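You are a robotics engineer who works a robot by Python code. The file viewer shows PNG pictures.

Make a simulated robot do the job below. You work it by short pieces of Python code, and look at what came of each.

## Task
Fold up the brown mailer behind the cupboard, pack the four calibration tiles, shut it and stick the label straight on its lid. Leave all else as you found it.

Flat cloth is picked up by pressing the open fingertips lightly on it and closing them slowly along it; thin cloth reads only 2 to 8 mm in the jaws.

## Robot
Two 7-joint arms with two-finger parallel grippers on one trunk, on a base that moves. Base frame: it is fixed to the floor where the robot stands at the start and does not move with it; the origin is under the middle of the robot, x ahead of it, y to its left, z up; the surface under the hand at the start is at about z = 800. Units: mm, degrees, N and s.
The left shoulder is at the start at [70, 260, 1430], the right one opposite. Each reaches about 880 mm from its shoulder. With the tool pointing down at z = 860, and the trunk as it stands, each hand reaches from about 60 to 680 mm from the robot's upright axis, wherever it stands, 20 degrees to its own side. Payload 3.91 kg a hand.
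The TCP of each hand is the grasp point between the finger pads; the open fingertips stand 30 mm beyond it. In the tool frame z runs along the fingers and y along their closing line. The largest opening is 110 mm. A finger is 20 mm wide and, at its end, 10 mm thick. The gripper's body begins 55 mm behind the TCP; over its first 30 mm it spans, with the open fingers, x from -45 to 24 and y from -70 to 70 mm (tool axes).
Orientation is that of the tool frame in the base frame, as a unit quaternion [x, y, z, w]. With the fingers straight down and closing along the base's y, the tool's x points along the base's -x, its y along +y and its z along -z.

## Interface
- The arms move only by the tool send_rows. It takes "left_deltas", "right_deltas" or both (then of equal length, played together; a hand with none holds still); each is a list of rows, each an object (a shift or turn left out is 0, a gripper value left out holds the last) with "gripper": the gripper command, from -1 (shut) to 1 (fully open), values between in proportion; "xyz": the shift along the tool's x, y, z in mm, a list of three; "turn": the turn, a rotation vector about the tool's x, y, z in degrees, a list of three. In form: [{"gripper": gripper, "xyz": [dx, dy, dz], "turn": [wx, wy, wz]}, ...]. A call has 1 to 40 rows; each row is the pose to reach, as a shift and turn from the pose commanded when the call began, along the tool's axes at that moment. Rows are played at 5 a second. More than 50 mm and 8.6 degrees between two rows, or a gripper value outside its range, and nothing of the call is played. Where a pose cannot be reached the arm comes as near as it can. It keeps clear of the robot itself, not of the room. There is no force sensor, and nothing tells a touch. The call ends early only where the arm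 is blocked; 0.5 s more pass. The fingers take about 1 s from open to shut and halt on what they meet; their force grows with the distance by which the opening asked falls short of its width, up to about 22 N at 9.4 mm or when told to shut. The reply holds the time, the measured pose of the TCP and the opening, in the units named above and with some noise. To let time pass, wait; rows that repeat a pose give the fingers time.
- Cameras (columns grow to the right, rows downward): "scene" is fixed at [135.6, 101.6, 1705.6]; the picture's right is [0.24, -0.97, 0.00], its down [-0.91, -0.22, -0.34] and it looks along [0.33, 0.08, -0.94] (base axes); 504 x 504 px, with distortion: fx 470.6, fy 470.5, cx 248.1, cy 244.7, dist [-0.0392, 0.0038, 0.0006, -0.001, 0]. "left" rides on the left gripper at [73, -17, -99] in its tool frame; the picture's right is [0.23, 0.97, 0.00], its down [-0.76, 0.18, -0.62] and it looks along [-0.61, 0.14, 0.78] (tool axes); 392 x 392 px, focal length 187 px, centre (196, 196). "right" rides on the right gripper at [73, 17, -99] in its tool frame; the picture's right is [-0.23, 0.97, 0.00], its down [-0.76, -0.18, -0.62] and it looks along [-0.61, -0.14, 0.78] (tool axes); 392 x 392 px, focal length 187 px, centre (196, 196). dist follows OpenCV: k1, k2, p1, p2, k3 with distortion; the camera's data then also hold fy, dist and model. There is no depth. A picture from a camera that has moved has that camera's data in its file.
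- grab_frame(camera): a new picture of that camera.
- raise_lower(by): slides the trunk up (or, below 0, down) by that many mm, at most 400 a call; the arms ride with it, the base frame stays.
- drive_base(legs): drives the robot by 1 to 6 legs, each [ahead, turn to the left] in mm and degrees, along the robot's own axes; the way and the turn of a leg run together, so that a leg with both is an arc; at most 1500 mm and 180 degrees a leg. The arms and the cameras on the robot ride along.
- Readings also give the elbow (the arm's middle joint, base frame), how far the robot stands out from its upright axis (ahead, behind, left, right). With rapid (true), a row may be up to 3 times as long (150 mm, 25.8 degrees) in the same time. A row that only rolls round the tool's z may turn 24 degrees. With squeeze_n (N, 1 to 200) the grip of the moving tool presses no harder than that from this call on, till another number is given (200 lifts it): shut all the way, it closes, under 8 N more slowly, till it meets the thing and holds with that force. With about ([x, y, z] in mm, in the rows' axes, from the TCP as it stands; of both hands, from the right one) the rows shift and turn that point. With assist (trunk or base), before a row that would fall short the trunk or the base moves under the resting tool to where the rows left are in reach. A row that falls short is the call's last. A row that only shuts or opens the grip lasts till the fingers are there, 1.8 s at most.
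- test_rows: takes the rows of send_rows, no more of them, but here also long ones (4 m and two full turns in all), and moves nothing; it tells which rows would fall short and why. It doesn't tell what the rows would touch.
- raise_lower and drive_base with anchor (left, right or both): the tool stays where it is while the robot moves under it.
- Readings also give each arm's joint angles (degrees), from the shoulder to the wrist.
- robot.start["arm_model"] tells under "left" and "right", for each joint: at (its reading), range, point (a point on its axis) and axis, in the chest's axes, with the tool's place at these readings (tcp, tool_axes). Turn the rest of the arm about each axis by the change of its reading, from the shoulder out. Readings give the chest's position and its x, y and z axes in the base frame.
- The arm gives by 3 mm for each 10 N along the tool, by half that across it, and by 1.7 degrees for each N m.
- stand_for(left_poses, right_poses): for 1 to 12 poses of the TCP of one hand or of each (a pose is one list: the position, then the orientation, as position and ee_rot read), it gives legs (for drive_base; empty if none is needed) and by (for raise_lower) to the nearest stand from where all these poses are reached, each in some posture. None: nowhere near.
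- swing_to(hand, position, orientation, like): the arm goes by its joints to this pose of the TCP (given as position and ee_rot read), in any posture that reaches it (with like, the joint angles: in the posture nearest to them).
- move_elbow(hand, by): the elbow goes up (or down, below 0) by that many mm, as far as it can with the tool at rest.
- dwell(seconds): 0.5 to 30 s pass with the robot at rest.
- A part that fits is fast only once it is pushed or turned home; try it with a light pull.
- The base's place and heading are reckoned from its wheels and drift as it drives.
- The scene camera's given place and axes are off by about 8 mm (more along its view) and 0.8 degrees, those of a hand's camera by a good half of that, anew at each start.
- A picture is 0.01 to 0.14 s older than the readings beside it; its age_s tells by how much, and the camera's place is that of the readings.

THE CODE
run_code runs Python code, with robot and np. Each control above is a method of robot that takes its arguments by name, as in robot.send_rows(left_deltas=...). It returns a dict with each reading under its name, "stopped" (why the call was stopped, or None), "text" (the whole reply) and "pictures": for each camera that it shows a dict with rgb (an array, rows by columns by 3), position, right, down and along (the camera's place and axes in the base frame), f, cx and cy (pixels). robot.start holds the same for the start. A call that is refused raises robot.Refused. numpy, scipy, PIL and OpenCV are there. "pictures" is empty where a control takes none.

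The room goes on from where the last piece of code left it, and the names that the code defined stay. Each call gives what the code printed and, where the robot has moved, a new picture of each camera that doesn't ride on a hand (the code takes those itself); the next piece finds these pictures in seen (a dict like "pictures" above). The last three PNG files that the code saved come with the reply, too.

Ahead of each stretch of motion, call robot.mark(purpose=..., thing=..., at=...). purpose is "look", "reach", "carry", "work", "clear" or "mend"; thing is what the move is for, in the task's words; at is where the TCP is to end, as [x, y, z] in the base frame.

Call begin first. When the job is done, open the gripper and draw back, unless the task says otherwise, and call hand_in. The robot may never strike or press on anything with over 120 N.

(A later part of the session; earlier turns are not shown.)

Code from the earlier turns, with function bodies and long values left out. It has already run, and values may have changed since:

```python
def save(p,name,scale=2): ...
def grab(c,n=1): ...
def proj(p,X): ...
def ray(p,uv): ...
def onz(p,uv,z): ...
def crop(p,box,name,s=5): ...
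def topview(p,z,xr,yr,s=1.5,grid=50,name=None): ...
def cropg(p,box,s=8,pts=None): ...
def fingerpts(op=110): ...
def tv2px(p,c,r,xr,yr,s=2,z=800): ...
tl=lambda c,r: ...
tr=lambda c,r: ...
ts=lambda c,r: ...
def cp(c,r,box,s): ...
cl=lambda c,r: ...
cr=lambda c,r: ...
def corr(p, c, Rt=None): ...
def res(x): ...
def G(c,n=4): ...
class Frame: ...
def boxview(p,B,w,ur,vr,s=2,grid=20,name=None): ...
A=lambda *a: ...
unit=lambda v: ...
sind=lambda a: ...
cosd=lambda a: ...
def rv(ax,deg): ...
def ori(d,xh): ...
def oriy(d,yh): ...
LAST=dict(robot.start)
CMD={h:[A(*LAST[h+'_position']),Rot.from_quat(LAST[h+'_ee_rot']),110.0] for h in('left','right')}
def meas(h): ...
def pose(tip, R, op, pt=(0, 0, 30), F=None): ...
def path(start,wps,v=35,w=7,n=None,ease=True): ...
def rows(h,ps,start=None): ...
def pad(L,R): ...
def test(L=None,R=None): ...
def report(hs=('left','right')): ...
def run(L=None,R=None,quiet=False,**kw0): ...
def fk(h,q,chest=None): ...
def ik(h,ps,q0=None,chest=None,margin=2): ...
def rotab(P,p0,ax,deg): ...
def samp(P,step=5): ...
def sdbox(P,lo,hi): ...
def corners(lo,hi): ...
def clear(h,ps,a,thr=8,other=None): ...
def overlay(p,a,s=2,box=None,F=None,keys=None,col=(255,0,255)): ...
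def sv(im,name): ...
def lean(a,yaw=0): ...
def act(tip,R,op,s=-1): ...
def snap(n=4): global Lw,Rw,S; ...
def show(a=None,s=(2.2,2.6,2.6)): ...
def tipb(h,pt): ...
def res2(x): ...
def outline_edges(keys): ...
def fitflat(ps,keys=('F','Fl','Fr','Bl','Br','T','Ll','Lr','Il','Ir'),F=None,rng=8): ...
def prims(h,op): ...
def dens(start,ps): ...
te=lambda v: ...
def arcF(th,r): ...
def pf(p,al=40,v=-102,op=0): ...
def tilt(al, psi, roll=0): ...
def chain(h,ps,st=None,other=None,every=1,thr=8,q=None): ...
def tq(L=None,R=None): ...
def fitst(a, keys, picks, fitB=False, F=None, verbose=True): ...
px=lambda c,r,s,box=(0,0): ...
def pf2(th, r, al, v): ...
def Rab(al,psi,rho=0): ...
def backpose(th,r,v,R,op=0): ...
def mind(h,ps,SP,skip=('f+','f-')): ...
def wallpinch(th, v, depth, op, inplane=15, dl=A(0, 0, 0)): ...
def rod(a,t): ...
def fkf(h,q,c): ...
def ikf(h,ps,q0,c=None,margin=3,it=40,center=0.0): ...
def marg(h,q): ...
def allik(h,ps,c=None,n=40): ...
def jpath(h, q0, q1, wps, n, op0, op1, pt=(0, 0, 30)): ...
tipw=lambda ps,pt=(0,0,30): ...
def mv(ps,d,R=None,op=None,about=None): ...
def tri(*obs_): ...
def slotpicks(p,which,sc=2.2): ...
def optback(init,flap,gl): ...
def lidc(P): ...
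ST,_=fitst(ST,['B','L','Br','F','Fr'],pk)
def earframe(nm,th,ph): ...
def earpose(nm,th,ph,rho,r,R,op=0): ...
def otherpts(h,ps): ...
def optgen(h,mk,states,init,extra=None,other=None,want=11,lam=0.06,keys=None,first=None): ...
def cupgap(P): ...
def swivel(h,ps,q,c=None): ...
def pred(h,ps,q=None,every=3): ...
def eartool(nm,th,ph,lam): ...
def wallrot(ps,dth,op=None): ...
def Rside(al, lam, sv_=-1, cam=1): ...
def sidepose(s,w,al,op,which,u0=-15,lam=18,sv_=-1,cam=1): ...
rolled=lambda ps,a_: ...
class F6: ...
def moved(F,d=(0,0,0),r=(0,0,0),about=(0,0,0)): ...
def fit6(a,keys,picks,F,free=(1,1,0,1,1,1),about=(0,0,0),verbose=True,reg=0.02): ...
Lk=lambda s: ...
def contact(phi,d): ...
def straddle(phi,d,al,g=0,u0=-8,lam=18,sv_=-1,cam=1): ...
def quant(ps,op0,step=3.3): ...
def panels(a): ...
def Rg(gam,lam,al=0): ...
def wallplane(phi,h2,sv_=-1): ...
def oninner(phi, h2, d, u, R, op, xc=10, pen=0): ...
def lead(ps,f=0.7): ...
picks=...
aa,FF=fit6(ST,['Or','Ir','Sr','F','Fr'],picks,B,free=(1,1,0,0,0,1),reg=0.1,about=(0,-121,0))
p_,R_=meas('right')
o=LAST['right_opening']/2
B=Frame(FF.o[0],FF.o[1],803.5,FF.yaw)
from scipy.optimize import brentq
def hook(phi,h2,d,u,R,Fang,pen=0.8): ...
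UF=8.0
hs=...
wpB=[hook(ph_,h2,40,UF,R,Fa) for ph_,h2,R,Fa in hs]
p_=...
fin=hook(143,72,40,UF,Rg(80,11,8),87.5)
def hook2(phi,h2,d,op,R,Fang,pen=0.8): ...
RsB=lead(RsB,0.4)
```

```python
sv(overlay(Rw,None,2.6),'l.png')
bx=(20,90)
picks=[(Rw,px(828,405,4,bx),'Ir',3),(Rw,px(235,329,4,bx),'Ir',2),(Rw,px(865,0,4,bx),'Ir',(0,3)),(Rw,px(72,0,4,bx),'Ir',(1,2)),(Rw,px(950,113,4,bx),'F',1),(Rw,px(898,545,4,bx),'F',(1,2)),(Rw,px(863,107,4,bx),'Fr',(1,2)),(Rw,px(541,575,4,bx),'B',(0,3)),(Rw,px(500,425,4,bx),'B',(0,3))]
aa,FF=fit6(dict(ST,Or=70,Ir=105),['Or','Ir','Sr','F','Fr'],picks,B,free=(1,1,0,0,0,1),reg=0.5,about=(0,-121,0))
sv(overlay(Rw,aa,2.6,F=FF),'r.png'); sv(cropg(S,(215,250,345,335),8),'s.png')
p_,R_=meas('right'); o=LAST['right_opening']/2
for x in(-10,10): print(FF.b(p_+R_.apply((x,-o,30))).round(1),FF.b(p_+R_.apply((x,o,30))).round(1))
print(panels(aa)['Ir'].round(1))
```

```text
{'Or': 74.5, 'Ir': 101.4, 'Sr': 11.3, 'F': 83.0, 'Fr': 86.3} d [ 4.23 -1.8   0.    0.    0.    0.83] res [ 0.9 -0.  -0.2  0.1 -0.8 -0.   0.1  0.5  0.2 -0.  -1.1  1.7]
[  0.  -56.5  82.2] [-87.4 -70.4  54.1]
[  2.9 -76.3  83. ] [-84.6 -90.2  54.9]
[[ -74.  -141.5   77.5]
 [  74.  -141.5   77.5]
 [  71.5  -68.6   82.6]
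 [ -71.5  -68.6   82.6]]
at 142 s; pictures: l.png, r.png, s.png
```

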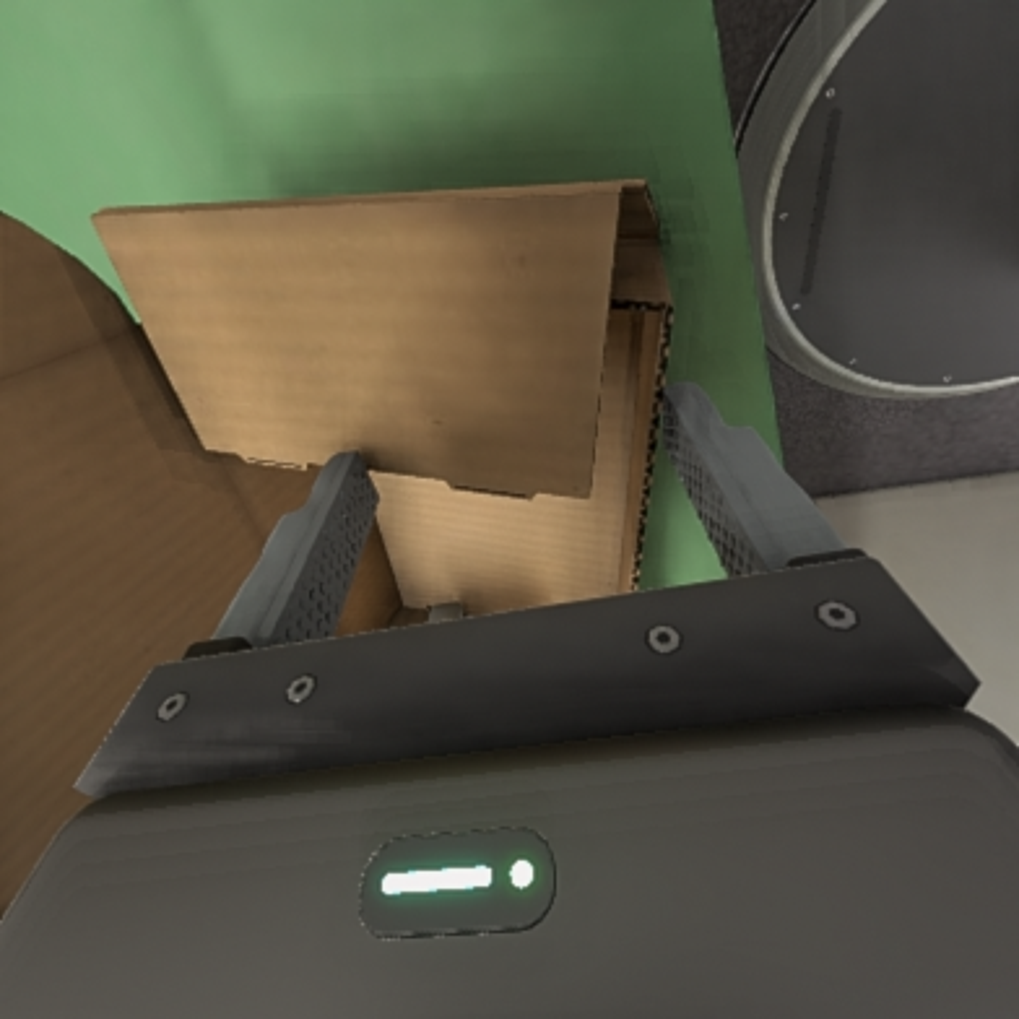

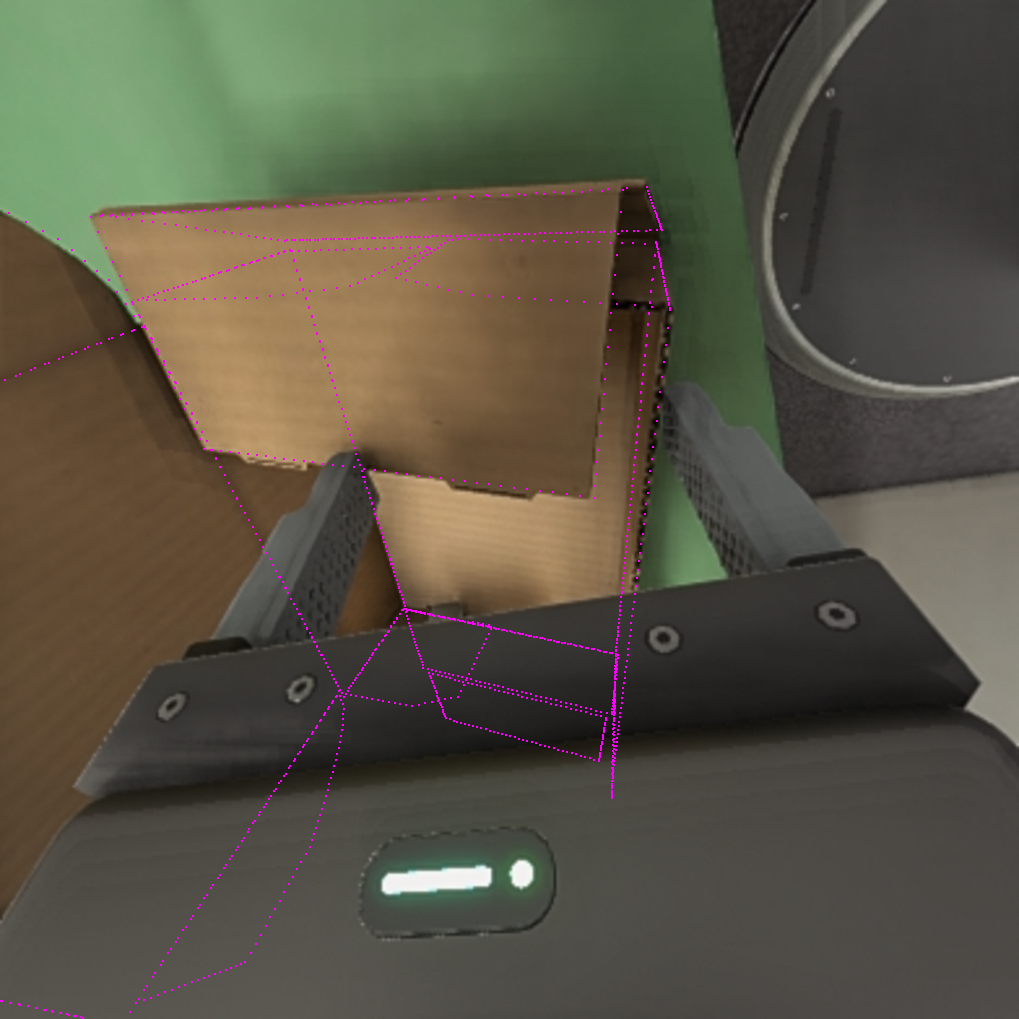

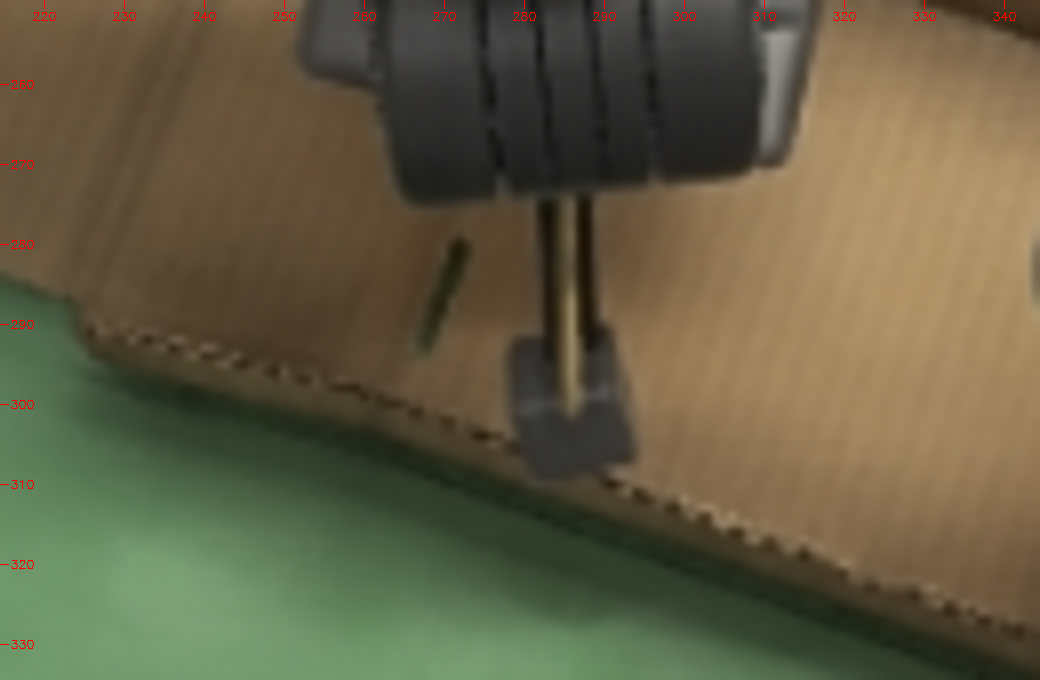

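```python
def Rd(gam,tau,mu=0,sv_=-1):
    n=A(sind(gam),cosd(gam),0); t=A(cosd(gam),-sind(gam),0)
    z=unit(A(0,0,-1)+np.tan(np.radians(tau))*n+np.tan(np.radians(mu))*t); y=-n; y=y+A(0,0,1)*(-(y@z)/z[2]); return oriy(z,y)
def diag(Pn,gam,tau,op,mu=0): return pose(Pn,Rd(gam,tau,mu),op,(0,op/2,30))
def pads(ps): return [B.b(tipw(ps,(x,s_*ps[2]/2,30))).round(1) for s_ in(1,-1) for x in(-10,10)]
print(pads(CMD['right']))
wp=[diag((-97,-108,51),70,18,103),diag((-96,-138,53),56,18,96),diag((-85,-152,55),46,19,86)]
RsC=lead(path(CMD['right'],wp,n=9),0.6)
for p_ in RsC: print(round(p_[2],1),pads(p_))
print(tq(R=RsC))
# reachability of the late, upright part
for tau,mu in((0,0),(0,8),(2,8),(0,-8)):
    ps=[diag((-79,-121,55),48,10,70,mu/2),diag((-79,-121,35),48,tau,45,mu),diag((-79,-121,30),48,tau,20,mu)]
    print(tau,mu,tq(R=RsC+dens(RsC[-1],ps))); pred('right',RsC+dens(RsC[-1],ps),every=40)
```

```text
[array([-82.7, -73.5,  53.3]), array([-79.5, -93.2,  54. ]), array([  4.5, -58.1,  81.9]), array([  7.7, -77.8,  82.6])]
99.4 [array([-90. , -80.3,  52. ]), array([-85.8, -99.8,  52.5]), array([  2.4, -59.6,  82.5]), array([  6.6, -79.2,  83.1])]
102.2 [array([-96. , -88.6,  51.2]), array([ -90.6, -107.9,   51.5]), array([ -2.5, -62. ,  82.7]), array([  2.9, -81.2,  83. ])]
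102.4 [array([-100. ,  -98. ,   51.1]), array([ -93.2, -116.8,   51.1]), array([ -8.3, -65. ,  82.7]), array([ -1.6, -83.8,  82.7])]
100.5 [array([-101.9, -108.4,   51.5]), array([ -93.7, -126.7,   51.5]), array([-14.7, -69.1,  82.6]), array([ -6.5, -87.4,  82.6])]
97.6 [array([-102.5, -118.9,   52.3]), array([ -92.9, -136.4,   52.3]), array([-21.3, -74. ,  82.5]), array([-11.6, -91.5,  82.5])]
94.4 [array([-101.1, -128.1,   53.2]), array([ -90.1, -144.8,   53.2]), array([-26.3, -78.7,  82.4]), array([-15.2, -95.4,  82.4])]
90.8 [array([ -97.9, -135.2,   53.9]), array([ -85.7, -151.1,   53.9]), array([-29.6, -82.7,  82.5]), array([-17.4, -98.5,  82.5])]
87.3 [array([ -94.5, -140.6,   54.6]), array([ -81.4, -155.7,   54.6]), array([-32.3, -86.1,  82.7]), array([ -19.2, -101.2,   82.6])]
86.0 [array([ -91.9, -144.8,   55. ]), array([ -78.1, -159.2,   55. ]), array([-33.5, -88.3,  83. ]), array([ -19.6, -102.7,   83. ])]
OK
0 0 OK
   0 [  77.   -7. -127.  116.  -75.  -42.  122.] [ 430. -191. 1258.] 0.0
   13 [  72.    6. -122.  111.  -64.  -28.   69.] [ 427. -274. 1227.] 0.0
  min cupboard gap 786 max err 0.0
0 8 OK
   0 [  77.   -7. -127.  116.  -75.  -42.  122.] [ 430. -191. 1258.] 0.0
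   13 [  73.   -2. -126.  110.  -71.  -29.   80.] [ 426. -221. 1230.] 0.0
  min cupboard gap 786 max err 0.0
2 8 OK
   0 [  77.   -7. -127.  116.  -75.  -42.  122.] [ 430. -191. 1258.] 0.0
   13 [  73.   -2. -126.  111.  -71.  -32.   82.] [ 425. -222. 1229.] 0.0
  min cupboard gap 786 max err 0.0
0 -8 OK
   0 [  77.   -7. -127.  116.  -75.  -42.  122.] [ 430. -191. 1258.] 0.0
   13 [  71.   13. -120.  111.  -56.  -25.   58.] [ 420. -322. 1223.] 0.0
  min cupboard gap 786 max err 0.0
at 142 s; pictures: scene
```

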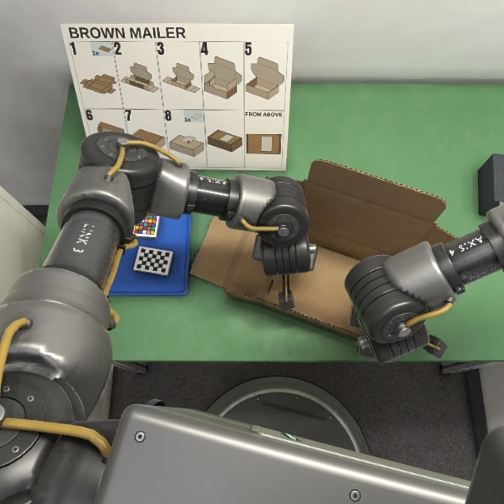

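```python
holdL2=mv(CMD['left'],(0,0,-2.5))
robot.mark(purpose='mend',thing='brown mailer: free pad to the front right corner',at=[float(x) for x in RsC[-1][0]])
ok=run([holdL2],RsC)
ST.update(F=79,Ir=101,Sr=11,Or=72,Fr=86)
snap(); sv(overlay(Rw,ST,2.6),'r.png'); sv(overlay(S,ST,2.2),'s.png')
```

```text
left pos [448.1 121.9 834. ] err(box) [-0.89 -0.18  4.88] roterr [ 0.05 -0.98 -0.23] open 2.7 q [58.2, 18.6, -101.7, 95.2, -63.8, -50.2, 161.8]
right pos [ 326.6 -103.6  900.5] err(box) [-0.51 -0.39 -0.36] roterr [0.08 0.09 0.03] open 86.3 q [73.5, 14.4, -125.8, 125.8, -55.2, -53.3, 64.7]
t 145.3 chest [-1.3, 0.3, 1362.7] base [0.4, 0.5, -0.1]
at 145 s; pictures: scene, r.png, s.png
```

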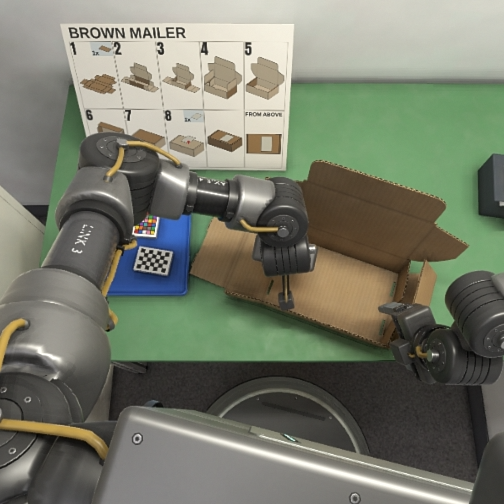

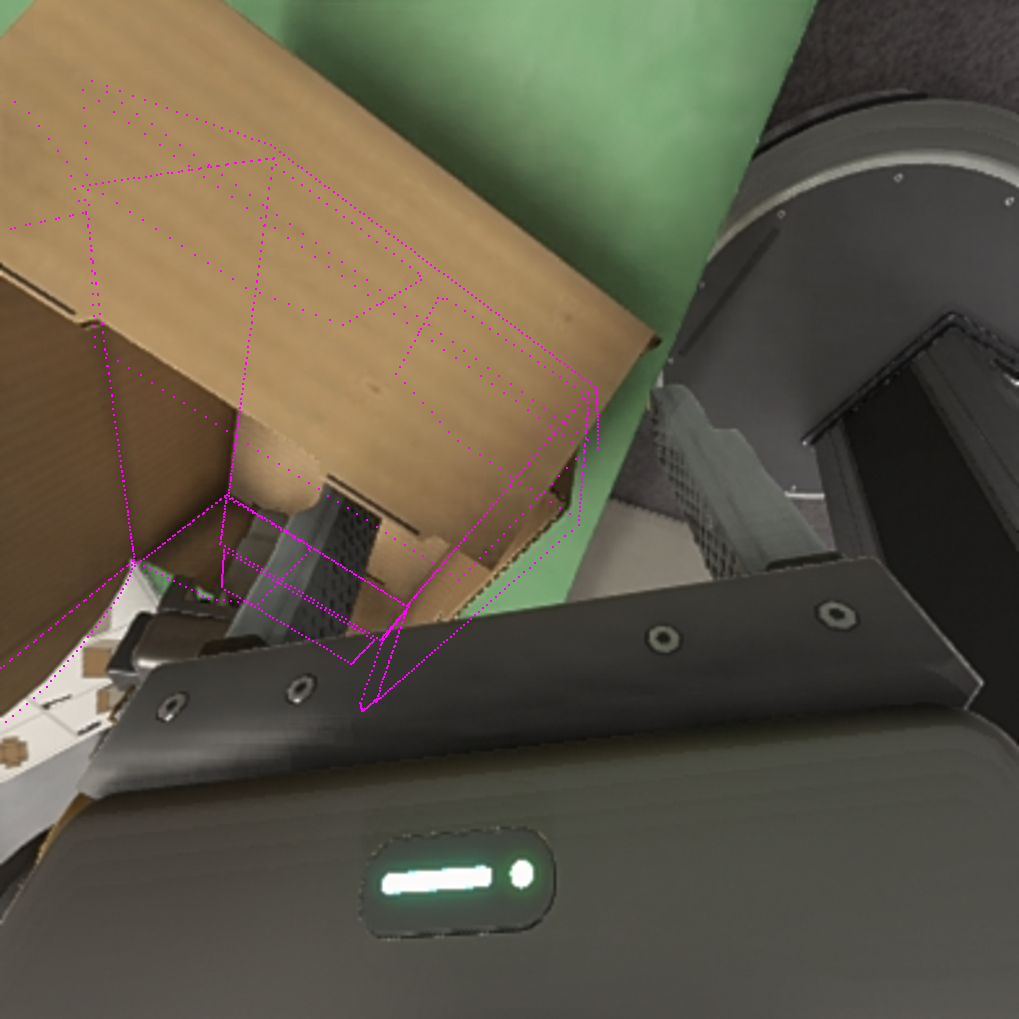

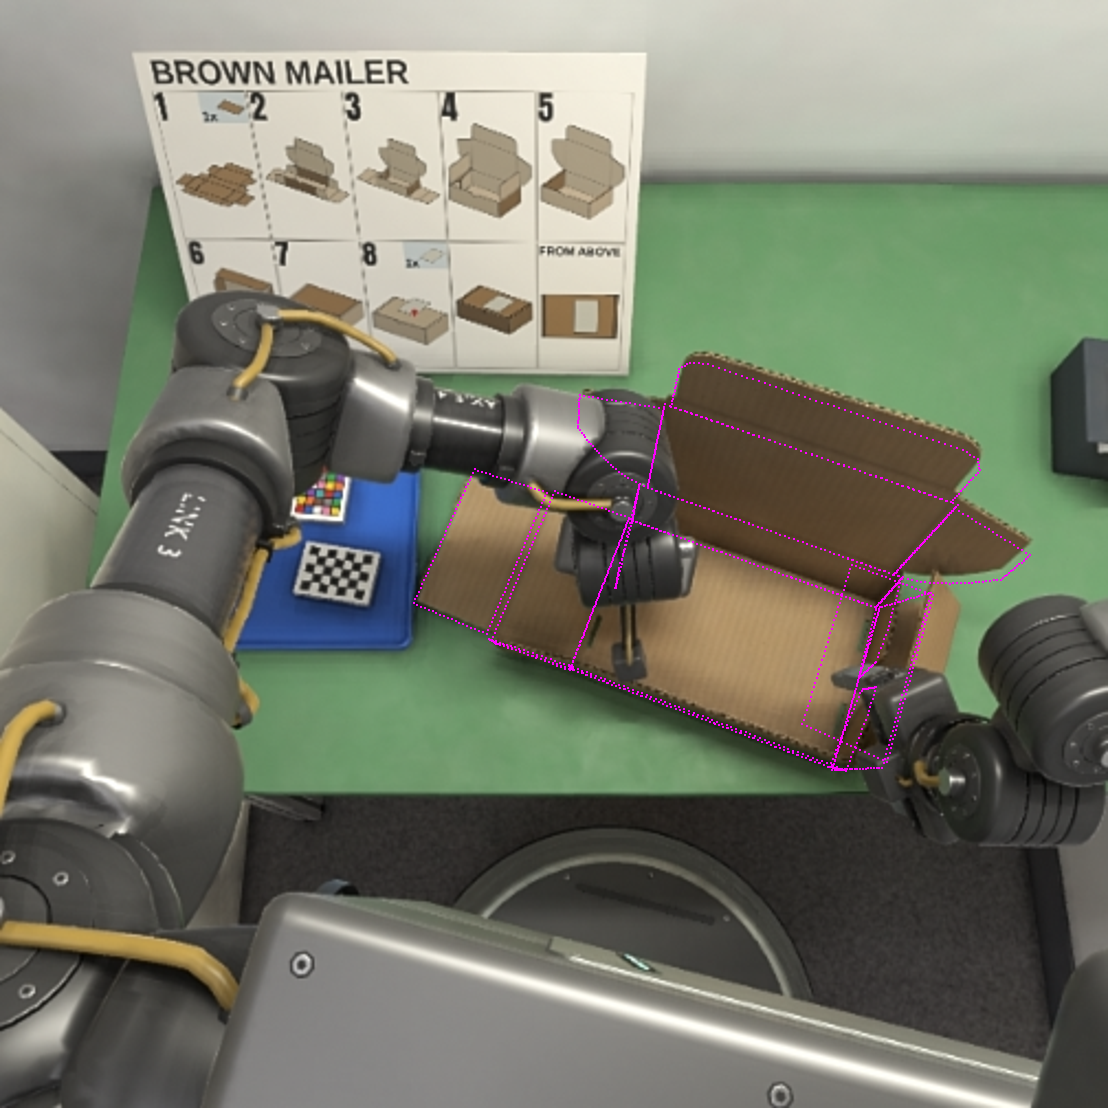

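```python
sv(cropg(S,(365,245,465,365),8),'s.png'); sv(cropg(Rw,(110,110,280,260),6),'l.png')
picks=[(Rw,px(437,537,2.6),'Ir',(2,3)),(Rw,px(110,325,2.6),'Ir',(2,3)),(Rw,px(650,335,2.6),'Ir',0),(Rw,px(471,558,2.6),'Ir',3),(Rw,px(222,0,2.6),'Ir',(0,1)),(Rw,px(0,38,2.6),'Ir',(1,2)),(Rw,px(567,507,2.6),'F',1),(Rw,px(455,612,2.6),'F',(1,2)),(Rw,px(228,493,2.6),'B',3),(Rw,px(238,415,2.6),'B',(0,3)),(Rw,px(137,562,2.6),'B',2),
 (S,px(935,573,2.2),'Ir',2),(S,px(958,600,2.2),'Or',2),(S,px(838,765,2.2),'F',1),(S,px(800,575,2.2),'B',(0,3))]
aa,FF=fit6(dict(ST,Or=55,Ir=65,Sr=8,F=83),['Or','Ir','F'],picks,B,free=(1,1,0,0,0,1),reg=0.1,about=(0,-121,0))
sv(overlay(Rw,aa,2.6,F=FF),'r.png')
p_,R_=meas('right'); o=LAST['right_opening']/2
for x in(-10,10): print(FF.b(p_+R_.apply((x,-o,30))).round(1),FF.b(p_+R_.apply((x,o,30))).round(1))
print(panels(aa)['Ir'].round(1))
```

```text
{'Or': 48.8, 'Ir': 78.1, 'F': 80.2} d [ 5.3  -0.36  0.    0.    0.    0.91] res [-0.5  0.1 -0.7 -1.5  3.6  1.8 -1.  -0.1 -0.9  1.1 -1.7 -0.8 -0.5  2.  -1.7  1.3 -0.9 -1.7 -1.1  0.6  4.7 -1.1 -0.3]
[-38.7 -87.6  82.7] [ -98.3 -143.3   54.6]
[ -25.  -102.2   82.7] [ -84.6 -157.9   54.6]
[[ -74.  -174.    60.5]
 [  74.  -174.    60.5]
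 [  71.5 -130.2  118.9]
 [ -71.5 -130.2  118.9]]
at 145 s; pictures: s.png, l.png, r.png
```

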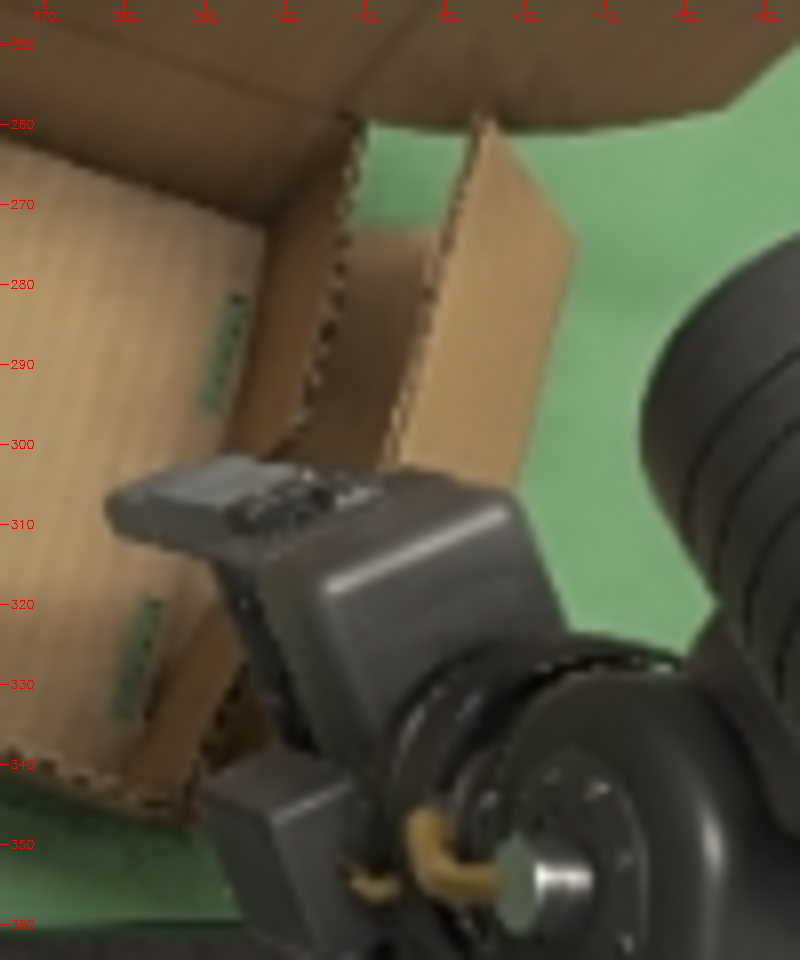

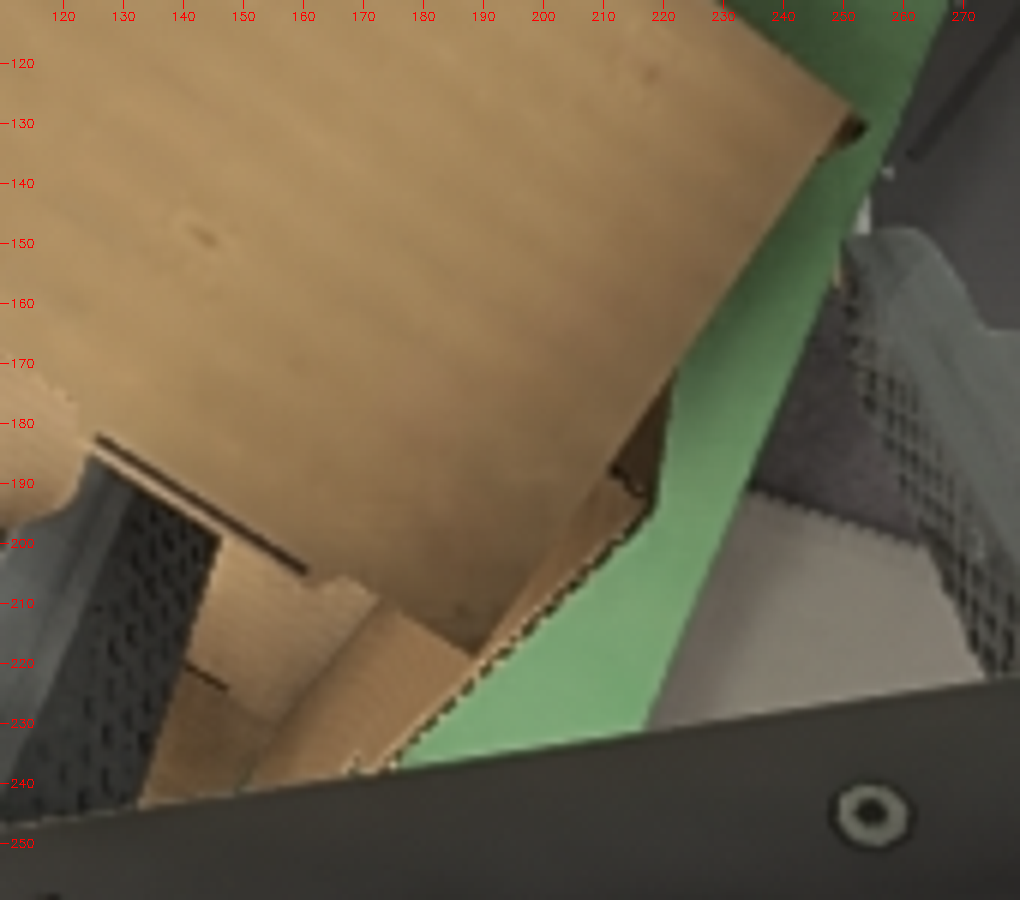

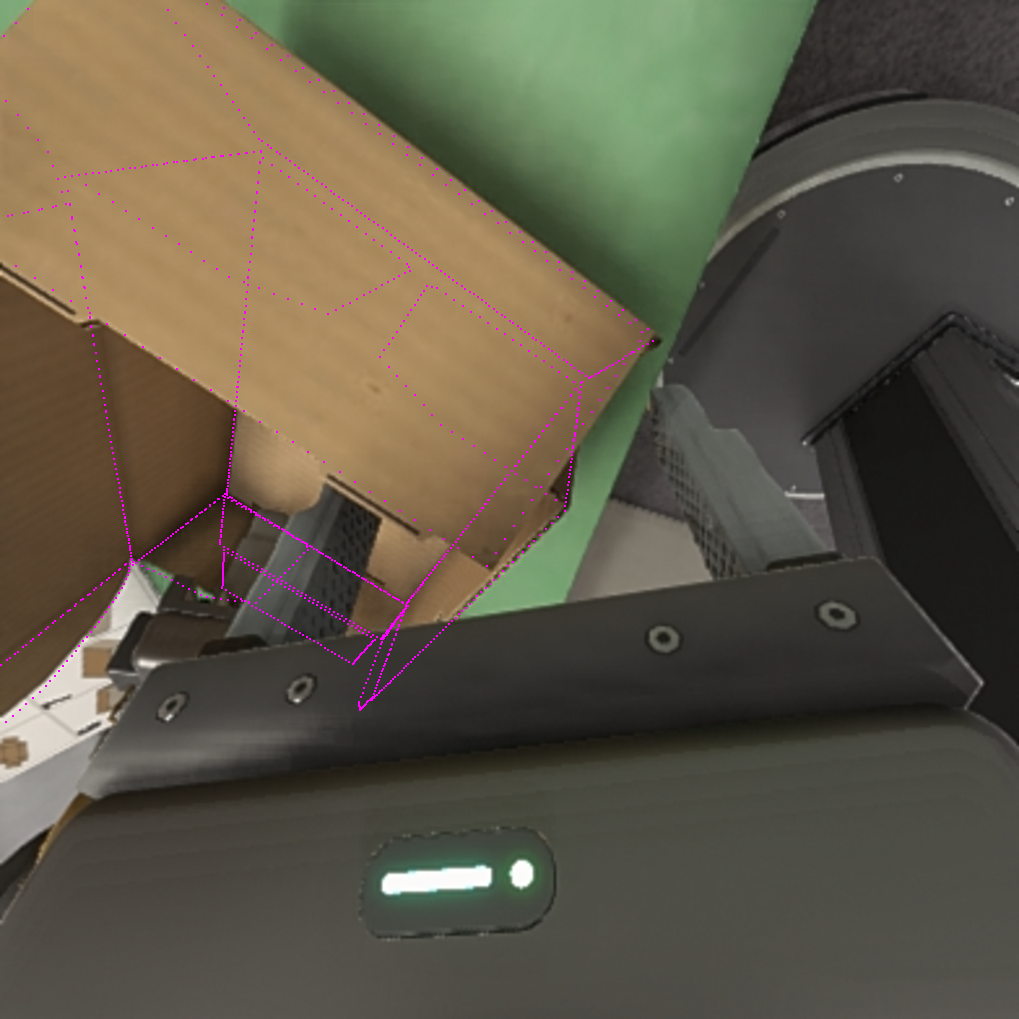

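```python
picks=[(S,(394.3,281.3),None,A(56.5,-114.25,0)),(S,(390.8,296.2),None,A(25,-114.25,0)),(S,(383.6,319.5),None,A(-25,-114.25,0)),(S,(379.6,334.5),None,A(-56.5,-114.25,0)),(S,(397.7,272.3),None,A(75,-116,0)),(S,(365,261),None,A(75,-52,0)),
 (Rw,(217.3,194.3),'F',1),(Rw,px(455,612,2.6),'F',(1,2)),(Rw,px(228,493,2.6),None,A(75,116,0)),(Rw,px(238,415,2.6),'B',(0,3)),(Rw,(251.2,127.5),'Ir',0),(Rw,(188.8,218.5),'Ir',3),(Rw,(254,130.5),'Or',3),(Rw,px(110,325,2.6),'Ir',(2,3)),(Rw,px(0,38,2.6),'Ir',(1,2)),(Rw,(222,172),'F',(0,1)),(S,(425,259),'Ir',2),(S,(436.5,275),'Or',2)]
picks=[p for i,p in enumerate(picks) if i!=5]
aa,FF=fit6(dict(ST,Or=50,Ir=75,Sr=10,F=80),['Or','Ir','Sr','F'],picks,B,free=(1,1,0,0,0,1),reg=0.05,about=(0,-121,0))
sv(overlay(Rw,aa,2.6,F=FF),'r.png'); sv(overlay(S,aa,7,(330,225,480,365),F=FF),'s.png')
print(panels(aa)['Ir'].round(1))
```

```text
{'Or': 48.6, 'Ir': 77.0, 'Sr': 22.3, 'F': 81.8} d [ 3.95 -2.34  0.    0.    0.    0.79] res [ 0.2  1.  -0.3  0.6  0.2  0.9 -0.1  1.3 -0.1  1.9 -0.3  0.1 -1.   0.2 -0.4  1.1 -0.3 -0.4  0.1  0.1  0.  -0.8  0.1  0.2  1.3 -0.2 -0.1 -1.6 -0.9]
[[ -74.  -172.7   61.1]
 [  74.  -172.7   61.1]
 [  71.5 -130.3  120.5]
 [ -71.5 -130.3  120.5]]
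at 145 s; pictures: r.png, s.png
```

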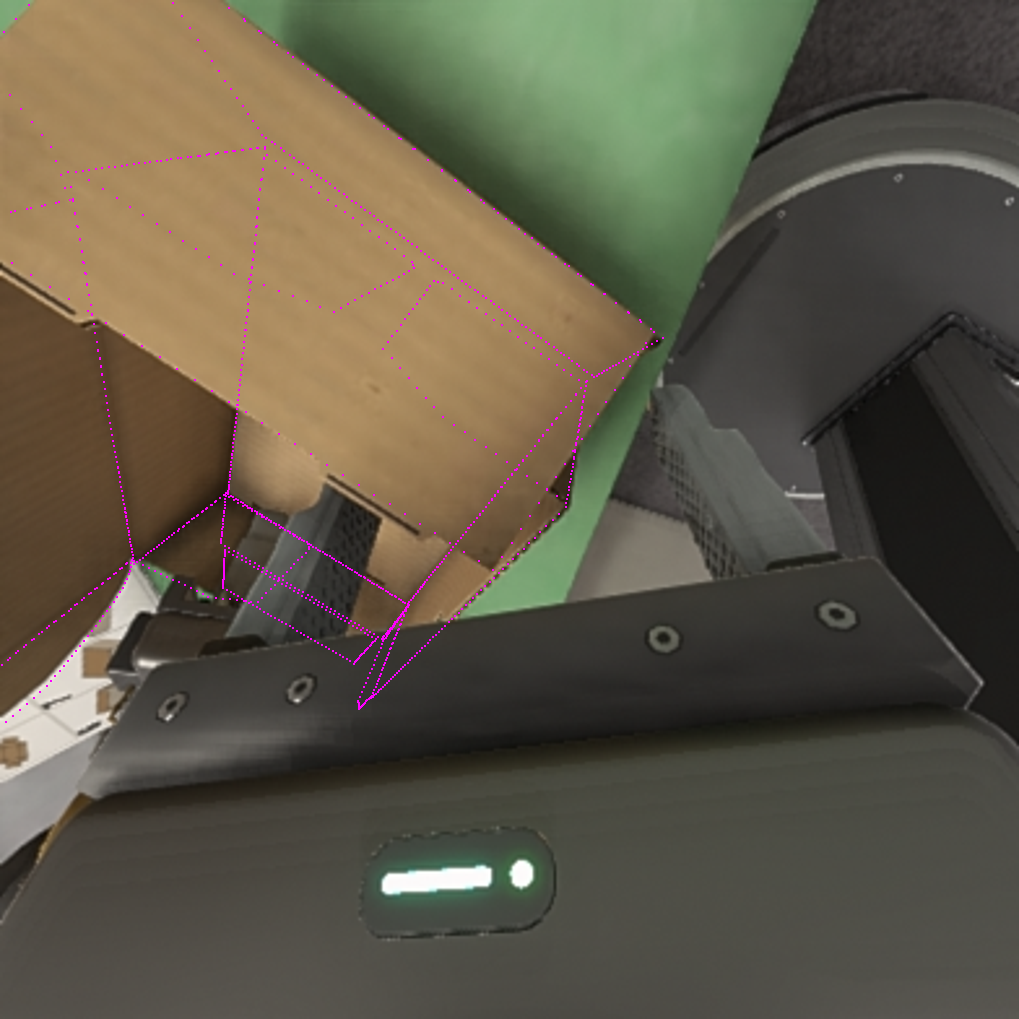

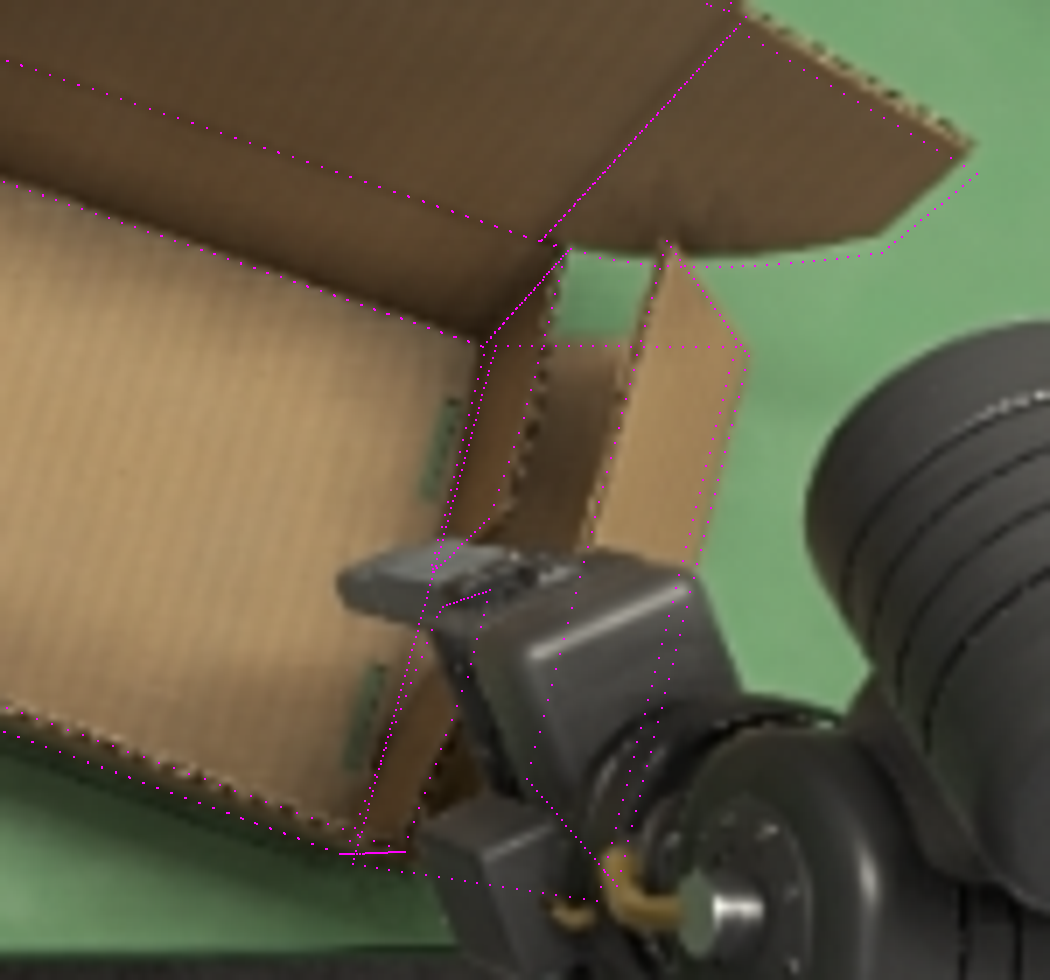

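```python
B=Frame(FF.o[0],FF.o[1],803.5,FF.yaw); ST.update(Or=48.6,Ir=77,Sr=20,F=81.5,Br=82,Fr=80,L=1,B=86.5)
def chainpl(h1,h2,h3,sv_=-1):
    e=lambda a:A(0,sv_*cosd(a),sind(a)); H1=A(0,sv_*121,-1.5); H3=H1+75*e(h1)+6.5*e(h1+h2); t=e(h1+h2+h3); n=e(h1+h2+h3-90); return H3+1.5*n,t,n
def cornerpose(h1,h2,h3,gam,tau,wn,g=0,toff=-6,pen=0.5,verbose=True):
    e=A(0,-cosd(h1),sind(h1)); no=A(0,-sind(h1),-cosd(h1)); E=A(-78,-121,-1.5)+1.5*no; E=E+e*(wn-E[2])/e[2]
    n=A(sind(gam),cosd(gam),0); t=A(cosd(gam),-sind(gam),0); Pn=E-g*n+toff*t
    o,tt,nn=chainpl(h1,h2,h3)
    def cs(op): ps=diag(Pn,gam,tau,op); return np.array([B.b(tipw(ps,(x,y,30))) for x in(-10,10) for y in(-op/2,-op/2-10)])
    op=brentq(lambda op:((cs(op)-o)@nn).min()+pen,5,160); C=cs(op); j=np.argmin((C-o)@nn)
    if verbose: print((h1,h2,h3),'op',round(op,1),'Pn',Pn.round(1),'contact',j,C[j].round(1),'d',round((C[j]-o)@tt,1))
    return diag(Pn,gam,tau,op)
GAM=40
for a in [(50,20,57,GAM,50,52,16,-1),(60,20,64,GAM,46,54,9,-2),(70,20,70,GAM,40,56,4,-3),(80,20,71,GAM,31,57,0,-5),(90,20,72,GAM,21,58,0,-6)]:
    try: cornerpose(*a)
    except Exception as ex: print(a,ex)
for a in [(90,22,88,GAM,10,56),(90,28,97,GAM,1,55),(90,46,99,GAM,0,44),(90,65,100,GAM,0,40),(90,80,100,GAM,0,38)]:
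    cornerpose(*a)
```

```text
(50, 20, 57) op 85.2 Pn [ -89.1 -179.5   52. ] contact 0 [ -61.5 -131.1  117.3] d 68.4
(60, 20, 64) op 63.7 Pn [ -85.3 -160.4   54. ] contact 0 [ -64.5 -120.    99.9] d 49.7
(70, 20, 70) op 55.0 Pn [ -82.9 -144.7   56. ] contact 0 [ -63.4 -106.    91.4] d 43.7
(80, 20, 71) op 59.1 Pn [ -81.8 -129.6   57. ] contact 0 [-56.9 -84.4  87.5] d 49.3
(90, 20, 72) op 59.6 Pn [ -82.6 -118.6   58. ] contact 2 [-39.2 -82.5  79.3] d 36.3
(90, 22, 88) op 60.1 Pn [ -82.6 -118.6   56. ] contact 2 [-36.9 -79.7  66.4] d 41.0
(90, 28, 97) op 55.0 Pn [ -82.6 -118.6   55. ] contact 2 [-39.6 -83.   56. ] d 42.0
(90, 46, 99) op 44.1 Pn [ -82.6 -118.6   44. ] contact 2 [-46.6 -91.3  44. ] d 42.2
(90, 65, 100) op 27.0 Pn [ -82.6 -118.6   40. ] contact 2 [ -57.6 -104.4   40. ] d 37.8
(90, 80, 100) op 15.0 Pn [ -82.6 -118.6   38. ] contact 2 [ -65.3 -113.6   38. ] d 36.6
at 145 s; pictures: none, as the robot has not moved
```

```python
c60=cornerpose(60,20,64,GAM,46,54,9,-2); c70=cornerpose(70,20,70,GAM,40,56,4,-3)
c50=mv(c60,(0,-27,3.5))
up1=diag((-93,-158,92),45,26,78); up2=diag((-94,-176,93),43,36,70); up3=diag((-90,-195,74),41,44,64)
RsD=quant(path(CMD['right'],[up1,up2,up3,c50],v=16,w=6),CMD['right'][2])+path(c50,[c60,c70],n=6)
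RsD=quant(RsD,CMD['right'][2])
for p_ in RsD: print(round(p_[2],1),pads(p_)[1],pads(p_)[3],clear('right',p_,ST,thr=5,other=CMD['left']))
print(tq(R=RsD)); pred('right',RsD,every=4)
```

```text
(60, 20, 64) op 63.7 Pn [ -85.3 -160.4   54. ] contact 0 [ -64.5 -120.    99.9] d 49.7
(70, 20, 70) op 55.0 Pn [ -82.9 -144.7   56. ] contact 0 [ -63.4 -106.    91.4] d 43.7
86.0 [ -83.5 -156.2   67.2] [ -25.2 -100.7   97.4] []
82.5 [ -83.9 -158.1   80.8] [ -29.2 -105.1  112.5] []
82.5 [ -86.2 -163.7   89.8] [ -33.1 -111.1  124.6] []
75.4 [ -86.4 -169.7   92.4] [ -40.5 -122.8  129.4] []
70.5 [ -86.9 -181.6   93. ] [ -47.6 -139.7  133.7] []
66.7 [ -85.1 -193.5   88.2] [ -50.5 -155.3  130.6] []
66.7 [ -83.6 -202.2   76.3] [ -51.5 -165.5  121.8] []
66.7 [ -81.5 -200.4   65.9] [ -50.8 -164.5  113.1] []
66.7 [ -78.3 -194.6   56.4] [ -48.5 -159.1  104.4] ['f-/Ir 4']
66.7 [ -78.6 -186.    55.2] [ -48.8 -150.5  103.2] ['f-/Ir -3']
66.7 [ -78.7 -175.8   53.8] [ -48.9 -140.3  101.8] ['f+/Or 5', 'f-/Ir -5']
66.7 [ -78.4 -166.8   52.9] [ -48.4 -131.1  100.6] ['f+/Or 1', 'f-/Ir -4', 'k-/Ir 4']
61.8 [ -77.5 -159.4   54.1] [ -48.7 -125.    96.6] ['f+/Or 3', 'f-/Ir -5', 'k-/Ir -2']
58.2 [ -76.4 -154.1   55. ] [ -48.4 -120.7   93.6] ['f-/Ir -4', 'k-/Ir -3']
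58.2 [ -76. -152.   55.] [ -47.3 -117.9   92.4] ['f-/Ir -3', 'k-/Ir -4']
OK
   0 [  74.   14. -125.  129.  -58.  -55.   68.] [ 423. -328. 1245.] 0.0
   4 [ 16.  44. -62. 139. -40. -67. -12.] [ 164. -503. 1087.] 0.0
   8 [-17.  40. -35. 130. -15. -43. -62.] [   4. -490. 1067.] 0.0
   12 [-14.  34. -38. 129. -16. -51. -64.] [  17. -454. 1041.] 0.0
   14 [ -9.  33. -40. 129. -21. -57. -57.] [  40. -449. 1035.] 0.0
  min cupboard gap 917 max err 0.0
at 145 s; pictures: scene
```

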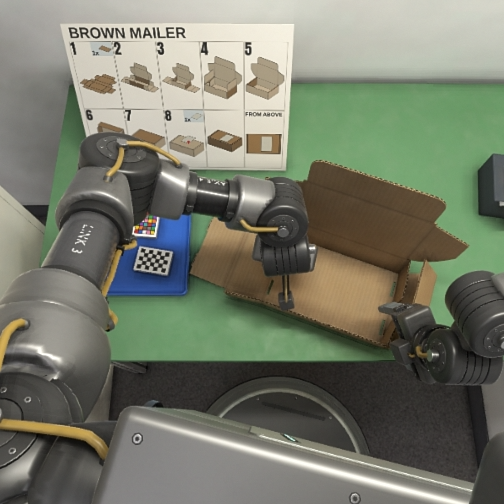

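```python
c60=cornerpose(60,20,64,14,46,54,9,3); c70=cornerpose(70,20,70,24,38,56,4,0); c80=cornerpose(80,20,71,34,29,57,0,-4); c90=cornerpose(90,20,72,41,21,58,0,-5)
c50=mv(c60,(0,-27,3.5))
up1=diag((-93,-160,94),38,24,74); up2=diag((-88,-180,96),28,33,64); up3=diag((-82,-198,76),18,42,58)
RsD=path(CMD['right'],[up1,up2,up3,c50],v=16,w=6.5)+path(c50,[c60,c70],n=6)
RsD=quant(RsD,CMD['right'][2])
for p_ in RsD: print(round(p_[2],1),pads(p_)[1],pads(p_)[3],clear('right',p_,ST,thr=5,other=CMD['left']))
print(tq(R=RsD)); pred('right',RsD+dens(c70,[c80,c90]),every=3)
```

```text
(60, 20, 64) op 67.5 Pn [ -77.3 -164.2   54. ] contact 0 [ -75.6 -116.3  102.6] d 54.3
(70, 20, 70) op 61.7 Pn [ -79.6 -147.2   56. ] contact 0 [-69.  -98.7  94. ] d 51.4
(80, 20, 71) op 64.9 Pn [ -81.3 -130.6   57. ] contact 0 [-57.8 -77.9  88.5] d 55.8
(90, 20, 72) op 59.7 Pn [ -81.8 -119.2   58. ] contact 2 [-37.7 -83.7  79.4] d 35.0
86.0 [ -84.5 -157.1   66.4] [-27.4 -99.9  95.8] []
80.5 [ -84.8 -158.6   79.8] [ -33.9 -103.5  109.1] []
76.8 [ -85.2 -162.7   90.4] [ -39.7 -108.5  120.3] []
72.6 [ -84.5 -167.7   94.3] [ -45.3 -115.   125.3] []
67.7 [ -82.  -176.4   95.4] [ -50.7 -126.5  128.6] []
63.5 [ -78.7 -185.8   95.9] [ -54.3 -138.8  131. ] []
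60.1 [ -75.3 -195.9   89.1] [ -56.6 -152.1  125.7] []
60.1 [ -73.1 -202.1   77.9] [ -58.3 -159.3  117.4] []
60.1 [ -70.7 -198.5   68.5] [ -58.7 -157.   110.2] []
67.5 [ -67.6 -193.7   57.5] [ -56.2 -148.2  106.1] ['f-/Ir 1']
67.5 [ -67.5 -179.8   55.5] [ -56.2 -134.3  104.1] ['f-/Ir -4']
67.5 [ -67.6 -166.5   54. ] [ -56.2 -120.9  102.5] ['f+/Or -4', 'f+/Ir -0', 'f-/Ir -5']
67.5 [ -68.6 -159.8   53.8] [ -54.3 -113.1  100.5] ['f+/Or -1', 'f+/Ir -1', 'f-/Ir -0', 'k-/Ir 1']
67.5 [ -69.7 -155.    53.9] [ -52.5 -107.4   98.6] ['f+/Or 2', 'f+/Ir 0', 'f-/Ir 4', 'k-/Ir 4']
63.5 [ -70.1 -151.5   55.3] [ -51.5 -106.2   95.7] ['f+/Ir 2', 'f-/Ir 5', 'k-/Ir 5']
63.5 [ -70.8 -151.9   55.5] [ -50.4 -106.2   94.5] ['f+/Ir 3', 'k-/Ir 5']
OK
   0 [  74.   15. -125.  128.  -57.  -54.   65.] [ 422. -331. 1245.] 0.0
   3 [  71.   25. -120.  136.  -52.  -60.   45.] [ 399. -398. 1236.] 0.0
   6 [ 43.  55. -97. 134. -16. -44. -31.] [ 228. -554. 1184.] 0.0
   9 [ 37.  58. -95. 125.  -8. -23. -48.] [ 203. -563. 1178.] 0.0
   12 [ 37.  51. -95. 125.  -9. -33. -44.] [ 222. -535. 1152.] 0.0
   15 [ 38.  47. -95. 127. -13. -47. -34.] [ 239. -514. 1138.] 0.0
   18 [  54.   27. -101.  126.  -59.  -60.   33.] [ 350. -404. 1153.] 0.0
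   19 [  58.   20. -104.  124.  -71.  -56.   51.] [ 374. -364. 1164.] 0.0
  min cupboard gap 920 max err 0.0
at 145 s; pictures: scene
```

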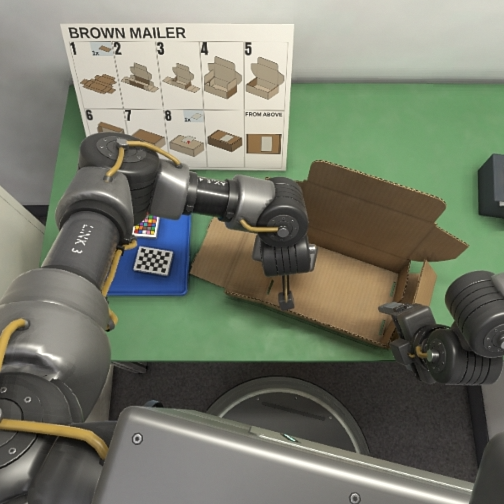

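```python
c60=cornerpose(60,20,64,14,46,54,3,4); c70=cornerpose(70,20,69,24,38,56,0,0); c78=cornerpose(78,20,71,32,30.5,57,0,-3)
c50=mv(c60,(0,-26,4))
up1=diag((-93,-160,94),38,24,74); up2=diag((-88,-180,96),28,33,64); up3=diag((-82,-196,78),18,42,58)
RsD=path(CMD['right'],[up1,up2,up3,c50],v=16,w=6.5)+path(c50,[c60,c70,c78],n=8)
RsD=quant(RsD,CMD['right'][2])
for p_ in RsD: print(round(p_[2],1),pads(p_)[1],pads(p_)[3],clear('right',p_,ST,thr=5,other=CMD['left']))
if tq(R=RsD)=='OK':
    robot.mark(purpose='mend',thing='brown mailer: raise the right side wall again, pad at the front corner',at=[float(x) for x in RsD[-1][0]])
    ok=run(R=RsD)
    ST.update(Or=78,Ir=91,Sr=20,Br=87,Fr=86)
    snap(); sv(overlay(Rw,ST,2.6),'r.png'); sv(overlay(S,ST,2.2),'s.png'); sv(cropg(Rw,(170,100,300,250),7),'l.png')
```

```text
(60, 20, 64) op 85.2 Pn [ -74.8 -158.7   54. ] contact 0 [-70.2 -98.8 115.3] d 75.9
(70, 20, 69) op 68.7 Pn [ -78.  -143.5   56. ] contact 0 [-65.1 -90.   98.3] d 61.1
(78, 20, 71) op 65.1 Pn [ -80.5 -133.4   57. ] contact 0 [-59.3 -80.5  90. ] d 56.4
86.0 [ -84.6 -157.1   66.7] [ -27.5 -100.    96.3] []
80.3 [ -84.8 -158.8   80.5] [ -34.2 -103.7  109.9] []
76.5 [ -85.2 -163.1   91.1] [ -40.2 -109.   121. ] []
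72.1 [ -84.3 -168.5   94.5] [ -46.  -116.1  125.7] []
67.0 [ -81.6 -178.1   95.6] [ -51.4 -128.7  129.1] []
62.8 [ -78.  -187.4   95.3] [ -54.8 -141.   130.7] []
59.4 [ -74.6 -196.7   86.7] [ -57.1 -153.6  123.6] []
59.4 [ -72.6 -199.4   77.1] [ -59.1 -157.5  117. ] []
69.0 [ -69.3 -194.5   68. ] [ -55.9 -146.9  116.2] []
85.2 [ -65.1 -187.1   58. ] [ -50.8 -129.7  119.3] ['f-/Ir -0']
85.2 [ -65.  -171.2   55.7] [ -50.7 -113.8  117. ] ['f+/Or -1', 'f+/Ir 1']
85.2 [ -65.6 -159.9   53.6] [ -50.4 -102.1  114.3] ['f+/Or -2', 'f+/Ir -5']
80.3 [ -67.1 -154.9   53.8] [-48.9 -99.  108.5] ['f+/Or 2', 'f+/Ir -2']
72.7 [ -68.  -150.7   55.2] [-47.8 -98.9 102.2] ['f+/Ir 0', 'k+/Ir 5']
68.3 [ -69.2 -147.    56. ] [-46.6 -97.7  97.6] ['f+/Ir 2', 'k+/Ir 3']
68.3 [ -70.8 -144.3   55.8] [-44.8 -94.5  94.7] ['k+/Ir 5']
68.3 [ -72.  -141.8   55.9] [-43.  -91.9  92.4] []
68.3 [ -72.8 -139.8   56.2] [-41.6 -89.9  90.9] []
left pos [448.2 121.7 834. ] err(box) [-0.77 -0.35  4.88] roterr [ 0.13 -0.97 -0.1 ] open 2.7 q [58.2, 18.6, -101.6, 95.3, -64.0, -50.1, 162.1]
right pos [319.7 -98.5 903.4] err(box) [-1.02 -0.86  0.53] roterr [ 0.41 -0.16  0.06] open 68.6 q [45.2, 37.5, -96.6, 128.0, -34.0, -59.1, -3.5]
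t 149.3 chest [-2.5, -1.2, 1361.8] base [0.4, 0.5, -0.1]
at 149 s; pictures: scene, r.png, s.png, l.png
```

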